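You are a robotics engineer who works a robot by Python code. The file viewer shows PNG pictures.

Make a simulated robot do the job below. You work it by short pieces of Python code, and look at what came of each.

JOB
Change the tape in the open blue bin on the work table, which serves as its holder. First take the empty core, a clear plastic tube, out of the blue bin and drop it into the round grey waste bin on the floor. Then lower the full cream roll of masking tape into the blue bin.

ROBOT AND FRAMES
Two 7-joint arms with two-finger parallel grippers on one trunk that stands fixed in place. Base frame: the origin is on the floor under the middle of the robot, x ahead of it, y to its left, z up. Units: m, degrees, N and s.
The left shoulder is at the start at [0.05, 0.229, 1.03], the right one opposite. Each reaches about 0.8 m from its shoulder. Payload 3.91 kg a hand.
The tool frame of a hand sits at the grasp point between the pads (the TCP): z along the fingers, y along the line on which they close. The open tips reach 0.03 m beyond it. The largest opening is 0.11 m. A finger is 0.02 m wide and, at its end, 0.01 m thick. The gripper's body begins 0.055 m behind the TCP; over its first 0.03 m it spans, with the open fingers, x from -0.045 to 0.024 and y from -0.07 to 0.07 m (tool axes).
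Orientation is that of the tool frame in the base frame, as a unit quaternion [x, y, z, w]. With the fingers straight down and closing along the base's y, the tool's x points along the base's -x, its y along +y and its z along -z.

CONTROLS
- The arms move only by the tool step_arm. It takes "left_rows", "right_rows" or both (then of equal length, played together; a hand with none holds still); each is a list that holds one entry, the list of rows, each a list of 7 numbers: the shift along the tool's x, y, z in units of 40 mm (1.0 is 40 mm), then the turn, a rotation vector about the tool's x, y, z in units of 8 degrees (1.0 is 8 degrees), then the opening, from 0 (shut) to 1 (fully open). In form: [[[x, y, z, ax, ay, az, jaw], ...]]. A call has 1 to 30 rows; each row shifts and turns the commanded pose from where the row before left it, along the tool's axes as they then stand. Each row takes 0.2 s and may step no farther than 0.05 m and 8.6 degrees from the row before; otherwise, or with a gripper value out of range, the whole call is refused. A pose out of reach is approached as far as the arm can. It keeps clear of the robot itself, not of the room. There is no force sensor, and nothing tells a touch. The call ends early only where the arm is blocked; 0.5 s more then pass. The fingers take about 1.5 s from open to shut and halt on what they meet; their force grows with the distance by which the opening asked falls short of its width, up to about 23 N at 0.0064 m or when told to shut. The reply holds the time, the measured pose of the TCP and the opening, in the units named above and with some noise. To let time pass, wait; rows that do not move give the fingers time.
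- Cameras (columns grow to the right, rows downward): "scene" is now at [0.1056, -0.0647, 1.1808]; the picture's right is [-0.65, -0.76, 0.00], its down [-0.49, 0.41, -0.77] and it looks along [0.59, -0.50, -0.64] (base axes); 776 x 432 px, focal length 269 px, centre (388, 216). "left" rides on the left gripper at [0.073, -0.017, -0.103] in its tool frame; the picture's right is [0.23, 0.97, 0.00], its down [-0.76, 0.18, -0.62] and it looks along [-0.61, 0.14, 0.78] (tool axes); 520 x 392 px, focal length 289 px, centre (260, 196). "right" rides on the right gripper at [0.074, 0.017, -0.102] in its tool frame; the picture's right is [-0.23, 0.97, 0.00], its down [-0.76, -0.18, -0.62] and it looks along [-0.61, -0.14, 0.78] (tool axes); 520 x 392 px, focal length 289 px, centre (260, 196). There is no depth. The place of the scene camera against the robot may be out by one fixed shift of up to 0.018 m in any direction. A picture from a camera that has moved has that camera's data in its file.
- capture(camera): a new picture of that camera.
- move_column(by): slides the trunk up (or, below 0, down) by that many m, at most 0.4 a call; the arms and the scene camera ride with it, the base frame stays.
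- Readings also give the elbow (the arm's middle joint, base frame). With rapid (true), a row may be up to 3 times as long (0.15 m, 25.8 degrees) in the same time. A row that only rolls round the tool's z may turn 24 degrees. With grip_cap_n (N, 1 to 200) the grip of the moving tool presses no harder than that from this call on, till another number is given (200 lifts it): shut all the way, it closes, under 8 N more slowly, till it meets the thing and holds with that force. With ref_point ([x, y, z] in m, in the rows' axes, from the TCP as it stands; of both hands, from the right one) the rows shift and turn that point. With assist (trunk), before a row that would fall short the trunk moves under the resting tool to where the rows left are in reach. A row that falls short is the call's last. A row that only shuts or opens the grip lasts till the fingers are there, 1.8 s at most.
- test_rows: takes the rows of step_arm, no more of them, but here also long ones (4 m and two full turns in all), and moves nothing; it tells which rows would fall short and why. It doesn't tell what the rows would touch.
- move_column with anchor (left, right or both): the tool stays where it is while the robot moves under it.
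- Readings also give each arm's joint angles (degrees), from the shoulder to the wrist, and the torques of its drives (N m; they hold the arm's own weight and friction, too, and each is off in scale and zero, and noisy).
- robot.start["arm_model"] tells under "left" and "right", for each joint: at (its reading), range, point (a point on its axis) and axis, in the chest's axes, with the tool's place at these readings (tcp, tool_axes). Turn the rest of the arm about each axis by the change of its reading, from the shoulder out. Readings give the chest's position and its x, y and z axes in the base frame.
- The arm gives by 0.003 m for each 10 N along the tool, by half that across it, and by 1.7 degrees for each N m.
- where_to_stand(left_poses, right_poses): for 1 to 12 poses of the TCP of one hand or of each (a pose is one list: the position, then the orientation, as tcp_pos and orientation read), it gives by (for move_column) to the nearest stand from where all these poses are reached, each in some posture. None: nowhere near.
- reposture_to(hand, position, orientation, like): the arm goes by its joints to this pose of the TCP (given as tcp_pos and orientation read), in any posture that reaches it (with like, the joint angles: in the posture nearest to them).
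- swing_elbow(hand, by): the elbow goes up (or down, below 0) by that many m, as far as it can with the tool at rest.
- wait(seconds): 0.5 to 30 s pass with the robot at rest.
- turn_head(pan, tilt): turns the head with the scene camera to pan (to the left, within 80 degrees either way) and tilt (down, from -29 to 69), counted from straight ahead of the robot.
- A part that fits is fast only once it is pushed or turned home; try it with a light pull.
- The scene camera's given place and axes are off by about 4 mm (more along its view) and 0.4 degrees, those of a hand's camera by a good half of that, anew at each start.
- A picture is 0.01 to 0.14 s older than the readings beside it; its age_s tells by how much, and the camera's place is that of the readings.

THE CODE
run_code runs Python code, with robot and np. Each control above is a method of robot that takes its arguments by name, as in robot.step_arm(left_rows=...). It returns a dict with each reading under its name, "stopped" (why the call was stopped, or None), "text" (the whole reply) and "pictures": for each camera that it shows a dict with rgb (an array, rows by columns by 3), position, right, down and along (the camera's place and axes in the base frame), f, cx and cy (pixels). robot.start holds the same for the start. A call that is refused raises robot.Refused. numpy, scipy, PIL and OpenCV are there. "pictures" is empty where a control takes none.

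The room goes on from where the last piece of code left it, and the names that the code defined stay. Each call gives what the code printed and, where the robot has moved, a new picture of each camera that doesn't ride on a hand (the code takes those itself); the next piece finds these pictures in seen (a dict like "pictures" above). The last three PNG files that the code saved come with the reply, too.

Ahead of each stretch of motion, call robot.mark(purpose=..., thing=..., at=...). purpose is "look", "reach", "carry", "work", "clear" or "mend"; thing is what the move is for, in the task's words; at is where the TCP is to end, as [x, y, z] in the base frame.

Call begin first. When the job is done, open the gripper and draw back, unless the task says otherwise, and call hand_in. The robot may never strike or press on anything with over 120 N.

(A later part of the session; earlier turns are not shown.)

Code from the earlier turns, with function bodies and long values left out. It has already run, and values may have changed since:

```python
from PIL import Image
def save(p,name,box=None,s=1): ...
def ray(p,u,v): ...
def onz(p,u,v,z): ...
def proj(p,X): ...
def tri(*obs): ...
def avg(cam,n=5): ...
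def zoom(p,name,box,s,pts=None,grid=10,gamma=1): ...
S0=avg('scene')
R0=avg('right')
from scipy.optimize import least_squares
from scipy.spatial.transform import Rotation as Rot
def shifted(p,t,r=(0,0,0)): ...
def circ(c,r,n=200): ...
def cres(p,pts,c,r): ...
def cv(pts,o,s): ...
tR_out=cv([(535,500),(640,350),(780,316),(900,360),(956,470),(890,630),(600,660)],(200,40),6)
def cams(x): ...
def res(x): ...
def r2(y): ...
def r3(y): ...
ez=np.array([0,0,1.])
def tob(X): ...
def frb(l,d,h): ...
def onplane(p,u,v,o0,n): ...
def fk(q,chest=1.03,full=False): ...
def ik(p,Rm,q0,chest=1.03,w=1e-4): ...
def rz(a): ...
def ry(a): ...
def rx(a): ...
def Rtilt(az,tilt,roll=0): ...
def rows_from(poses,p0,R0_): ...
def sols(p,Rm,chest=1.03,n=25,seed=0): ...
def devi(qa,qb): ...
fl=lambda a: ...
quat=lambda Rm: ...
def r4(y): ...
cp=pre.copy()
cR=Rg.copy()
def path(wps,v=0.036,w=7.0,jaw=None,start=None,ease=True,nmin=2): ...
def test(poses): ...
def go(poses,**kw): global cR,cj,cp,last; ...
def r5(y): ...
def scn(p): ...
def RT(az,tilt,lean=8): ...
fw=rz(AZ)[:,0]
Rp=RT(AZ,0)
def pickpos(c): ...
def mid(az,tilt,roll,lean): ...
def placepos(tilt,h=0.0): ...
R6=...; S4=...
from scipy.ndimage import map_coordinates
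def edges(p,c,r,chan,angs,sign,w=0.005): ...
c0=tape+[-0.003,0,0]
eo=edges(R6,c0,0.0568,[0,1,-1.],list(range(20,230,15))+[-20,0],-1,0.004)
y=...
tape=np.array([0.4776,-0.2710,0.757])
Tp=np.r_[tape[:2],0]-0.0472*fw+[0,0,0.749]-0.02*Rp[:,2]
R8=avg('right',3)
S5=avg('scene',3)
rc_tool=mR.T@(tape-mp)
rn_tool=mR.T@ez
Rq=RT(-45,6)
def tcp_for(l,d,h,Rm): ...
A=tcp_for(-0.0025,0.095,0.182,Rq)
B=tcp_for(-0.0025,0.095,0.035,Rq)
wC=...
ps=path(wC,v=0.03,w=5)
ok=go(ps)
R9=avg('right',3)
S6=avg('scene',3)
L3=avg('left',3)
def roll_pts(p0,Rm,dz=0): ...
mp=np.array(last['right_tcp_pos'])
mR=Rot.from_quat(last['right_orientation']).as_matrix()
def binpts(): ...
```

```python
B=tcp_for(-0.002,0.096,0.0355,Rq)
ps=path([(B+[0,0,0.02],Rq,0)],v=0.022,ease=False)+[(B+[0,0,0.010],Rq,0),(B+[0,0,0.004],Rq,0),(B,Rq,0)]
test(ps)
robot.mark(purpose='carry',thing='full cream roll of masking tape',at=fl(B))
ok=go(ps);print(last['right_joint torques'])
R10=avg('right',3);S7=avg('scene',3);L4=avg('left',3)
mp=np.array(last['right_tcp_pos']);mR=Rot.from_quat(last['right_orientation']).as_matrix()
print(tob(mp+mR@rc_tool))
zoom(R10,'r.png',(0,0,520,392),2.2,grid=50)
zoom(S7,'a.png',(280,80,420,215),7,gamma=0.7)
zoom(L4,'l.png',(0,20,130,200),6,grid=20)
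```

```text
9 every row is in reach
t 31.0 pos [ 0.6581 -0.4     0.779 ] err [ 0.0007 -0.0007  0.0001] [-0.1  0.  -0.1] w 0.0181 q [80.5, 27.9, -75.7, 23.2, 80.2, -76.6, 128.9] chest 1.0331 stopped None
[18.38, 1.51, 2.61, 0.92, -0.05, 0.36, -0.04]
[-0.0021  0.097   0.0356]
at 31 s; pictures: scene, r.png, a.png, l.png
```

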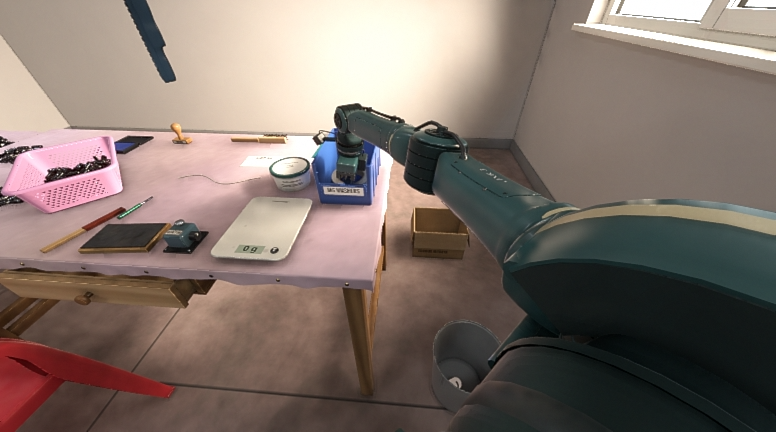

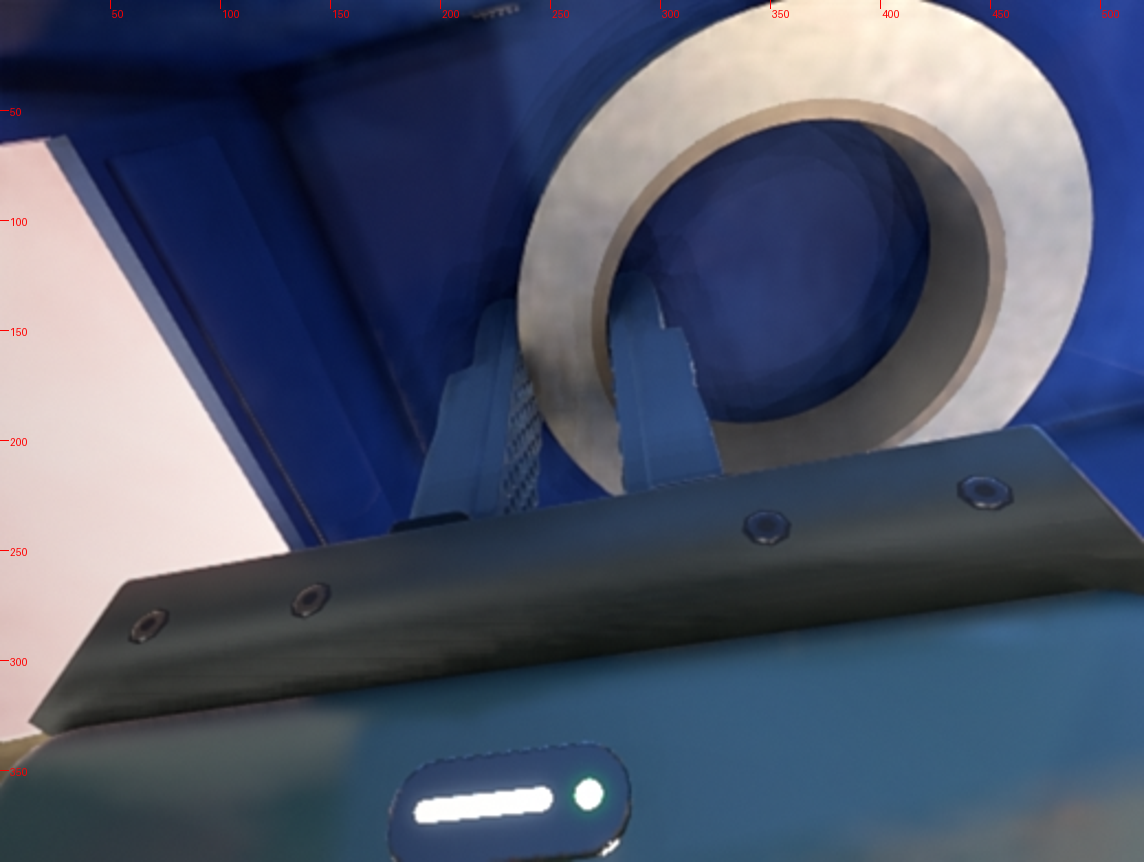

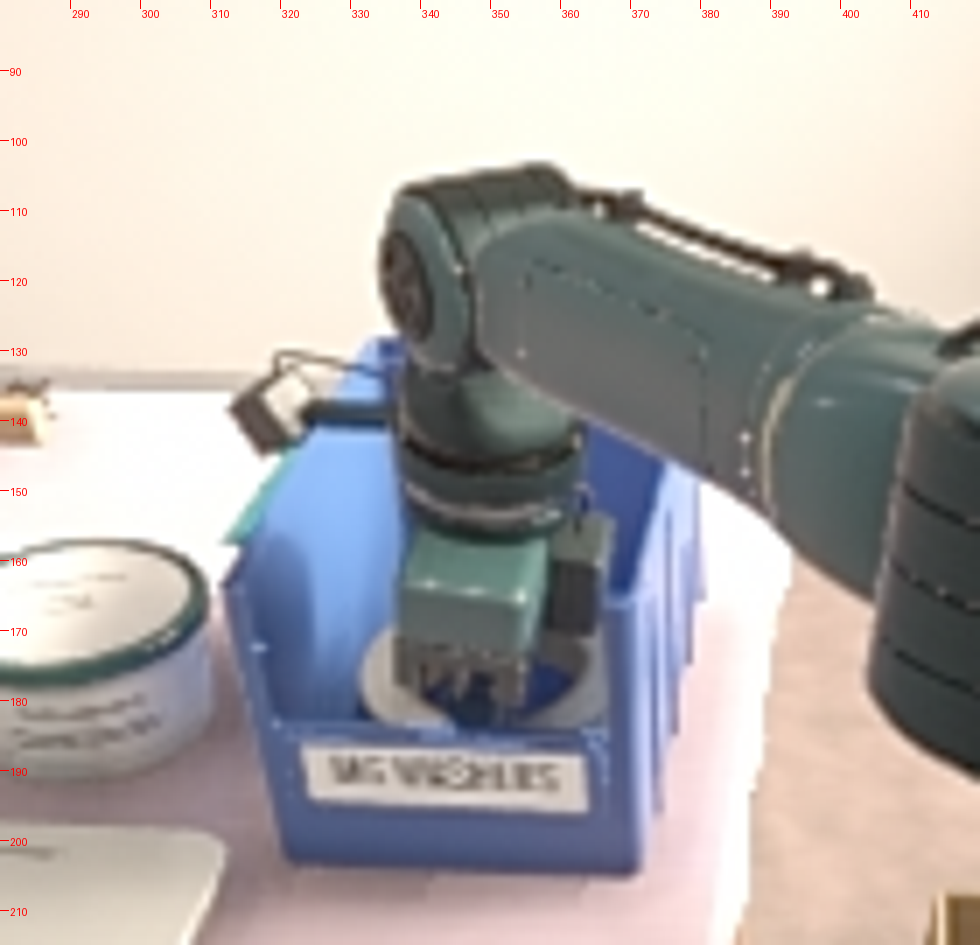

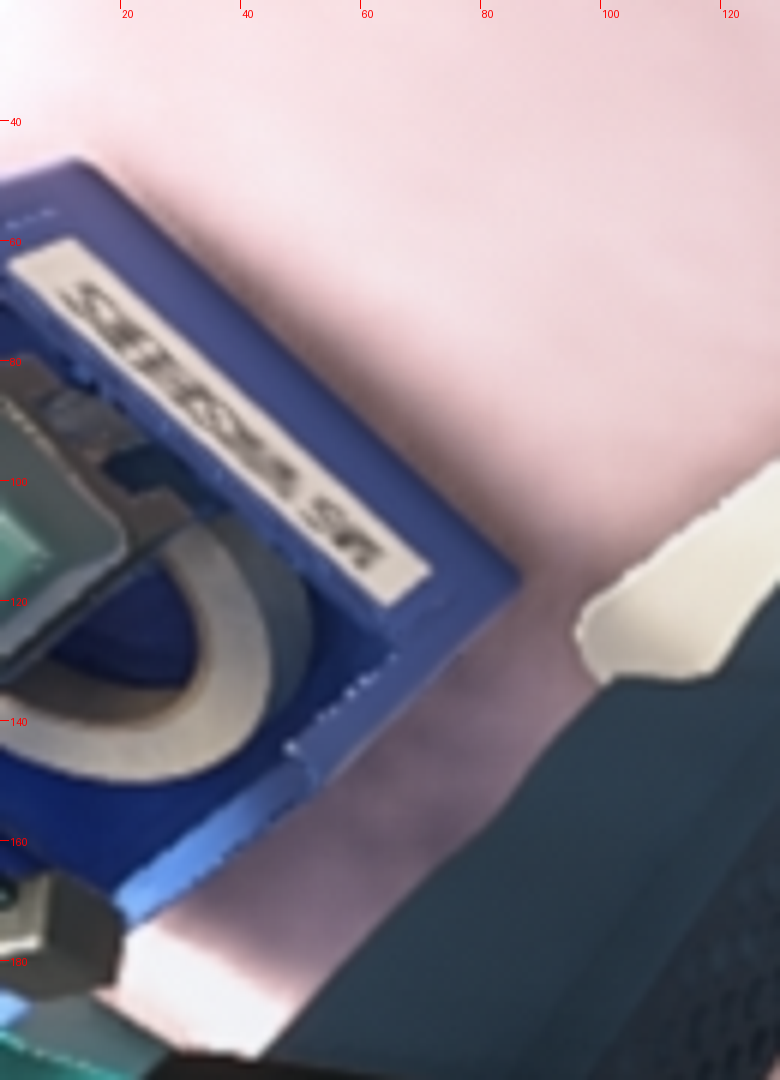

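```python
robot.mark(purpose='clear',thing='full cream roll of masking tape',at=fl(B))
go([(cp,cR,0.20),(cp,cR,0.31)])
R11=avg('right',3)
c=frb(-0.002,0.096,0.028)
zoom(R11,'r.png',(0,0,520,392),2.2,grid=50,pts=proj(R11,np.r_[circ(c,0.038,40),circ(c,0.0568,40)]))
```

```text
t 31.8 pos [ 0.6582 -0.4     0.7795] err [ 0.0008 -0.0007  0.0006] [-0.1  0.  -0.1] w 0.0335 q [80.6, 27.8, -75.7, 23.0, 80.2, -76.7, 128.8] chest 1.0332 stopped None
at 32 s; pictures: scene, r.png
```

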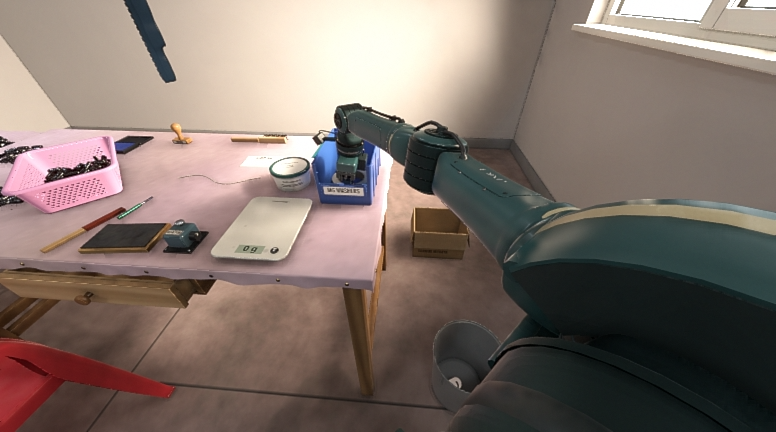

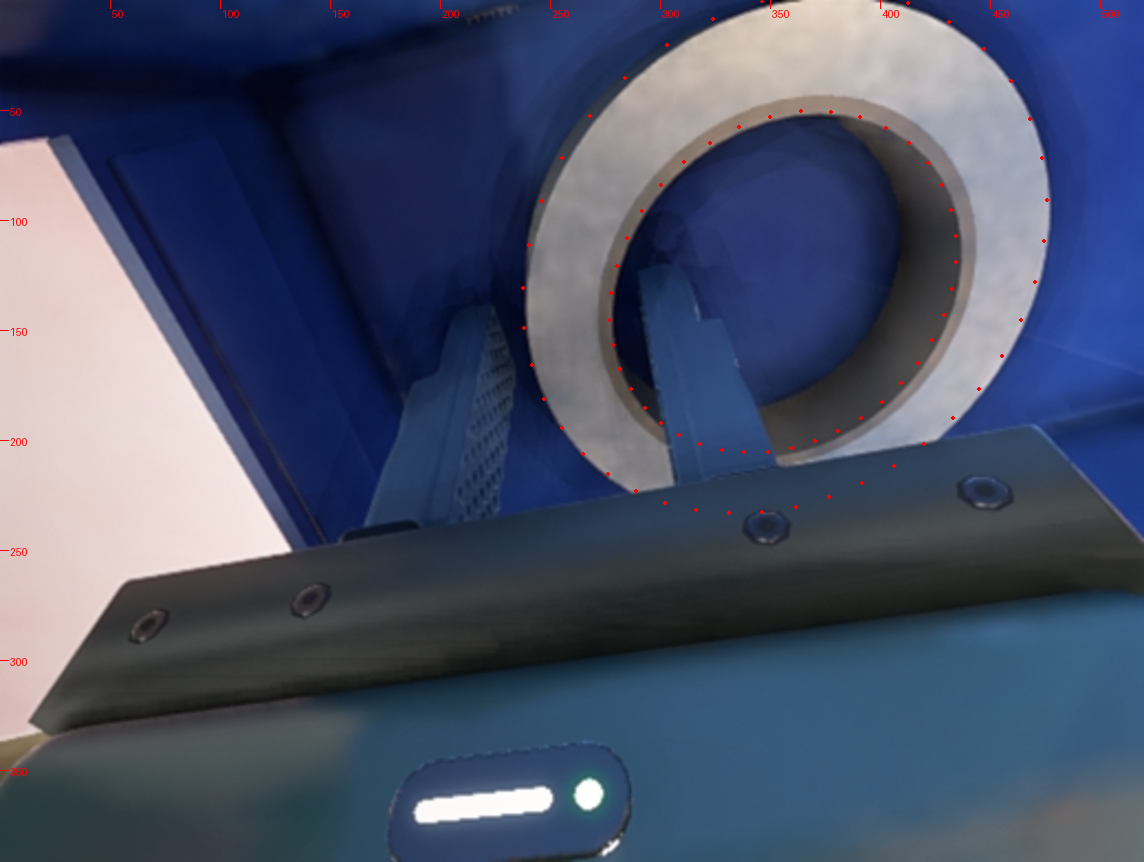

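```python
E=np.array([0.53,-0.36,1.0])
ps=path([(B+[0,0,0.05],Rq,0.31),(B+[-0.008,0.006,0.135],Rq,0.31),(E,Rq,1.0)],v=0.03)
test(ps);print(np.array([np.r_[tob(a),j] for a,_,j in ps]))
robot.mark(purpose='clear',thing='full cream roll of masking tape',at=fl(E))
go(ps)
R12=avg('right',3);S8=avg('scene',4);L5=avg('left',3)
zoom(S8,'a.png',(200,100,520,432),3.2,grid=50,gamma=0.8)
zoom(L5,'l.png',(0,0,260,220),4,grid=20)
a=np.abs(np.asarray(S8['rgb'])-np.asarray(S0['rgb'])).astype(np.uint8)
Image.fromarray(np.concatenate([np.asarray(S0['rgb']).astype(np.uint8),np.asarray(S8['rgb']).astype(np.uint8)],0)).resize((1164,1296)).save('c.png')
```

```text
12 every row is in reach
[[-0.005   0.046   0.0608  0.31  ]
 [-0.005   0.046   0.088   0.31  ]
 [-0.005   0.0454  0.1159  0.31  ]
 [-0.0054  0.0425  0.1449  0.31  ]
 [-0.006   0.0383  0.1712  0.31  ]
 [-0.0077  0.0324  0.192   0.3793]
 [-0.0134  0.0208  0.2111  0.5034]
 [-0.0228  0.0039  0.2287  0.6276]
 [-0.0354 -0.0178  0.2442  0.7517]
 [-0.0505 -0.0432  0.2571  0.8759]
 [-0.0622 -0.0629  0.2644  0.9628]
 [-0.0675 -0.0718  0.267   1.    ]]
t 34.7 pos [ 0.5295 -0.3595  0.9986] err [-0.0005  0.0005 -0.0014] [-0.1 -0.4 -0.2] w 0.11 q [101.2, 55.1, -77.8, 81.0, 89.7, -102.3, 160.8] chest 1.03 stopped None
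at 35 s; pictures: scene, a.png, l.png, c.png
```

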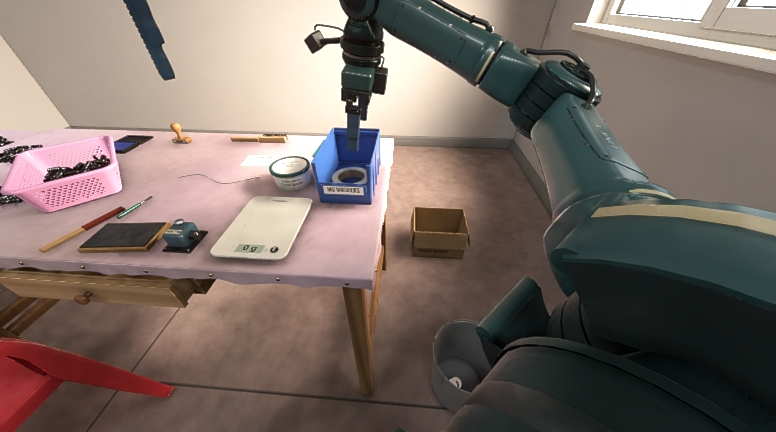

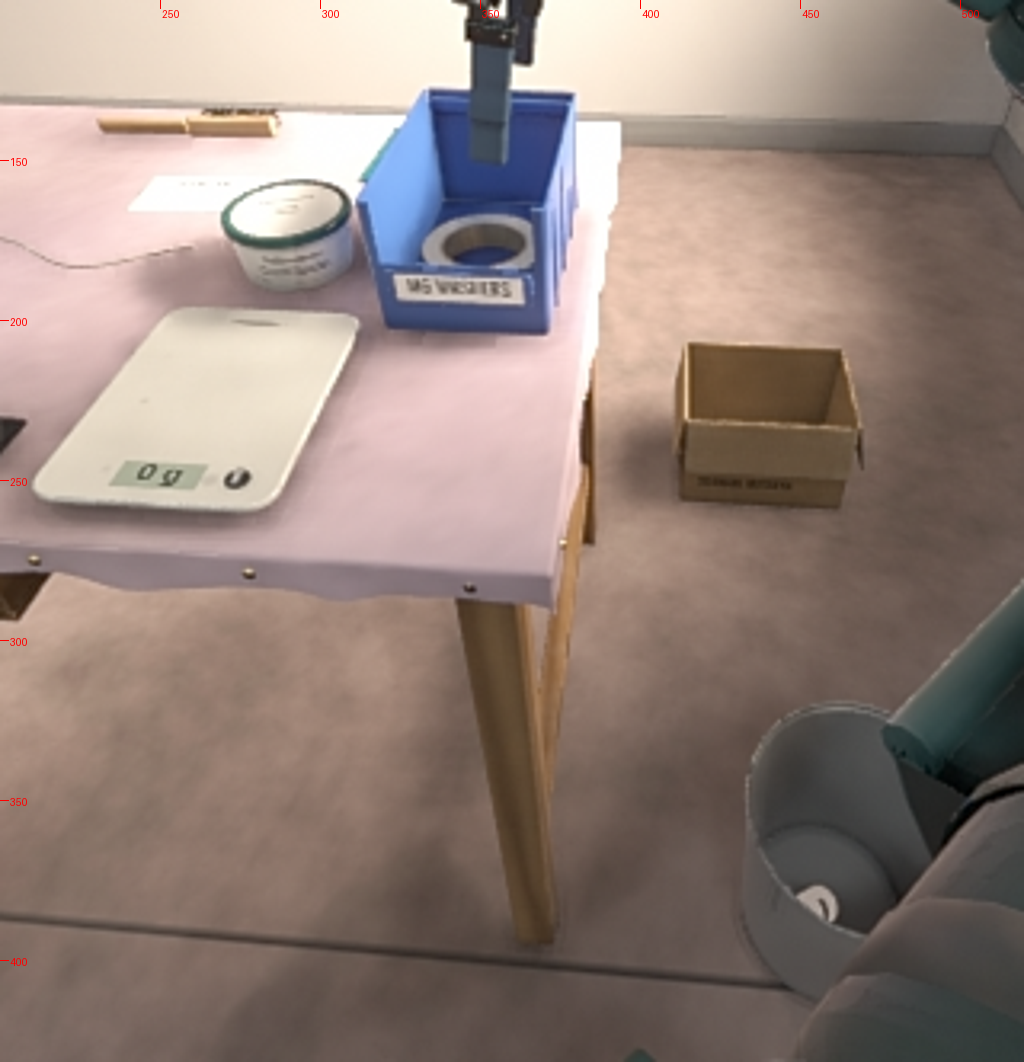

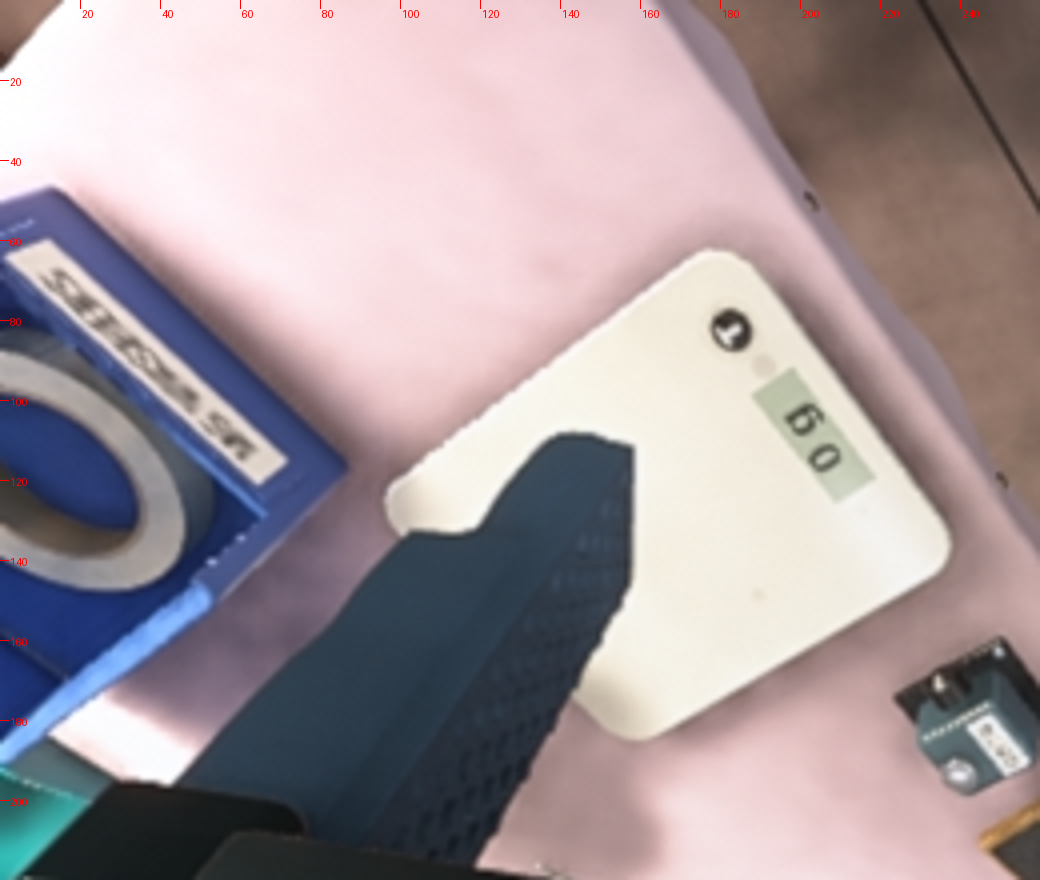

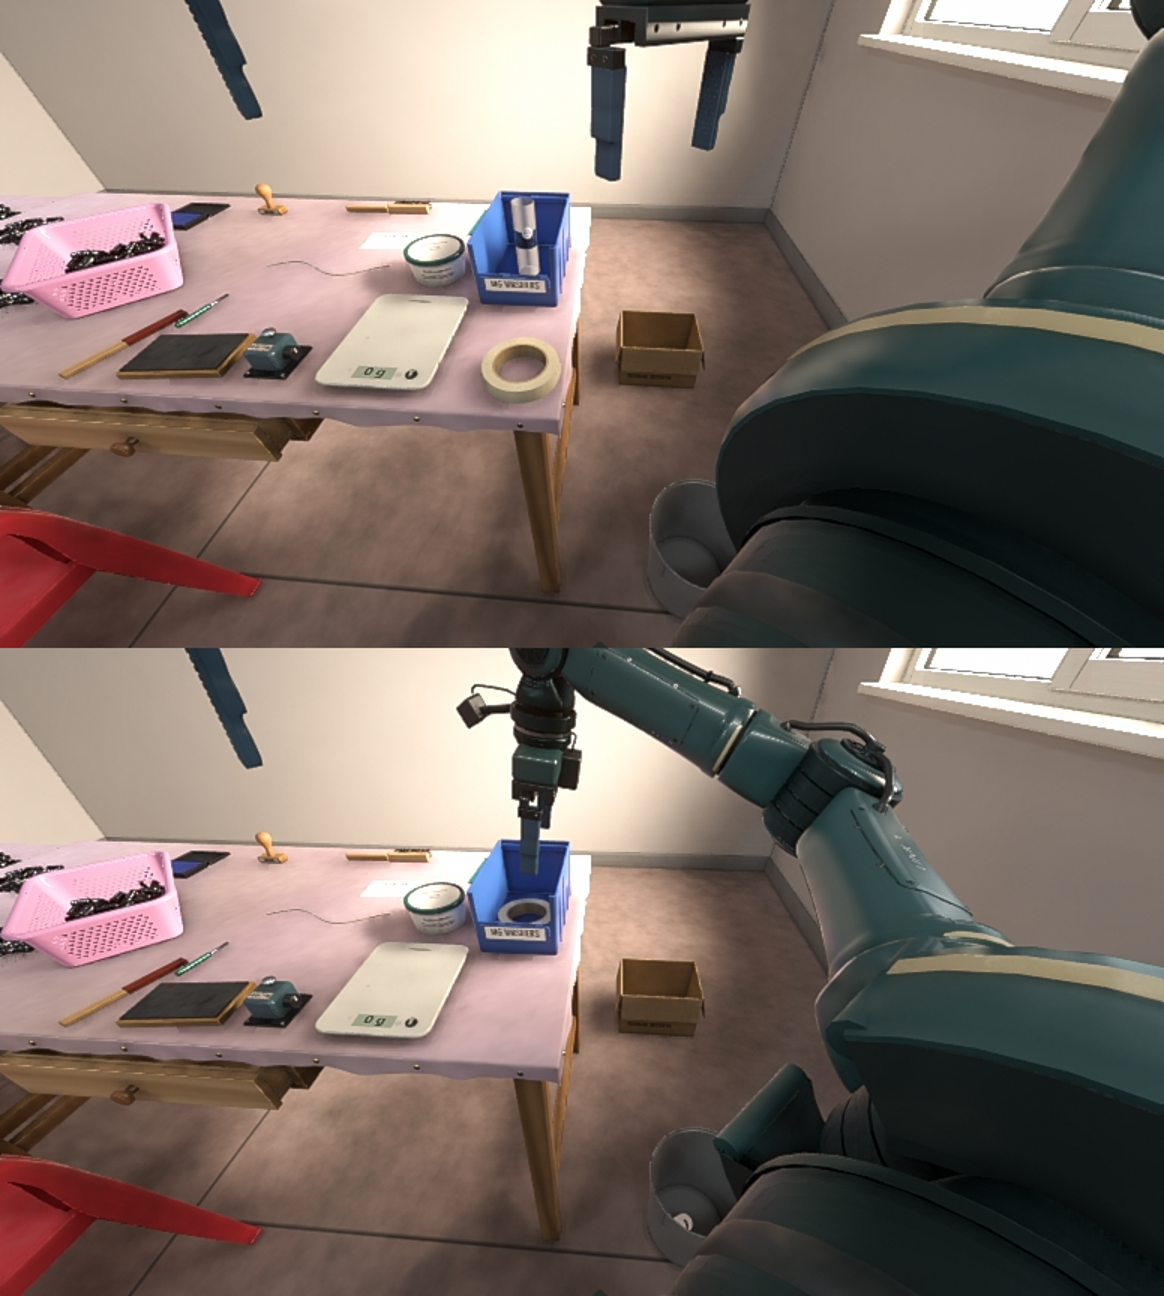

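Request:
hand_in()

```text
Handed in.
```

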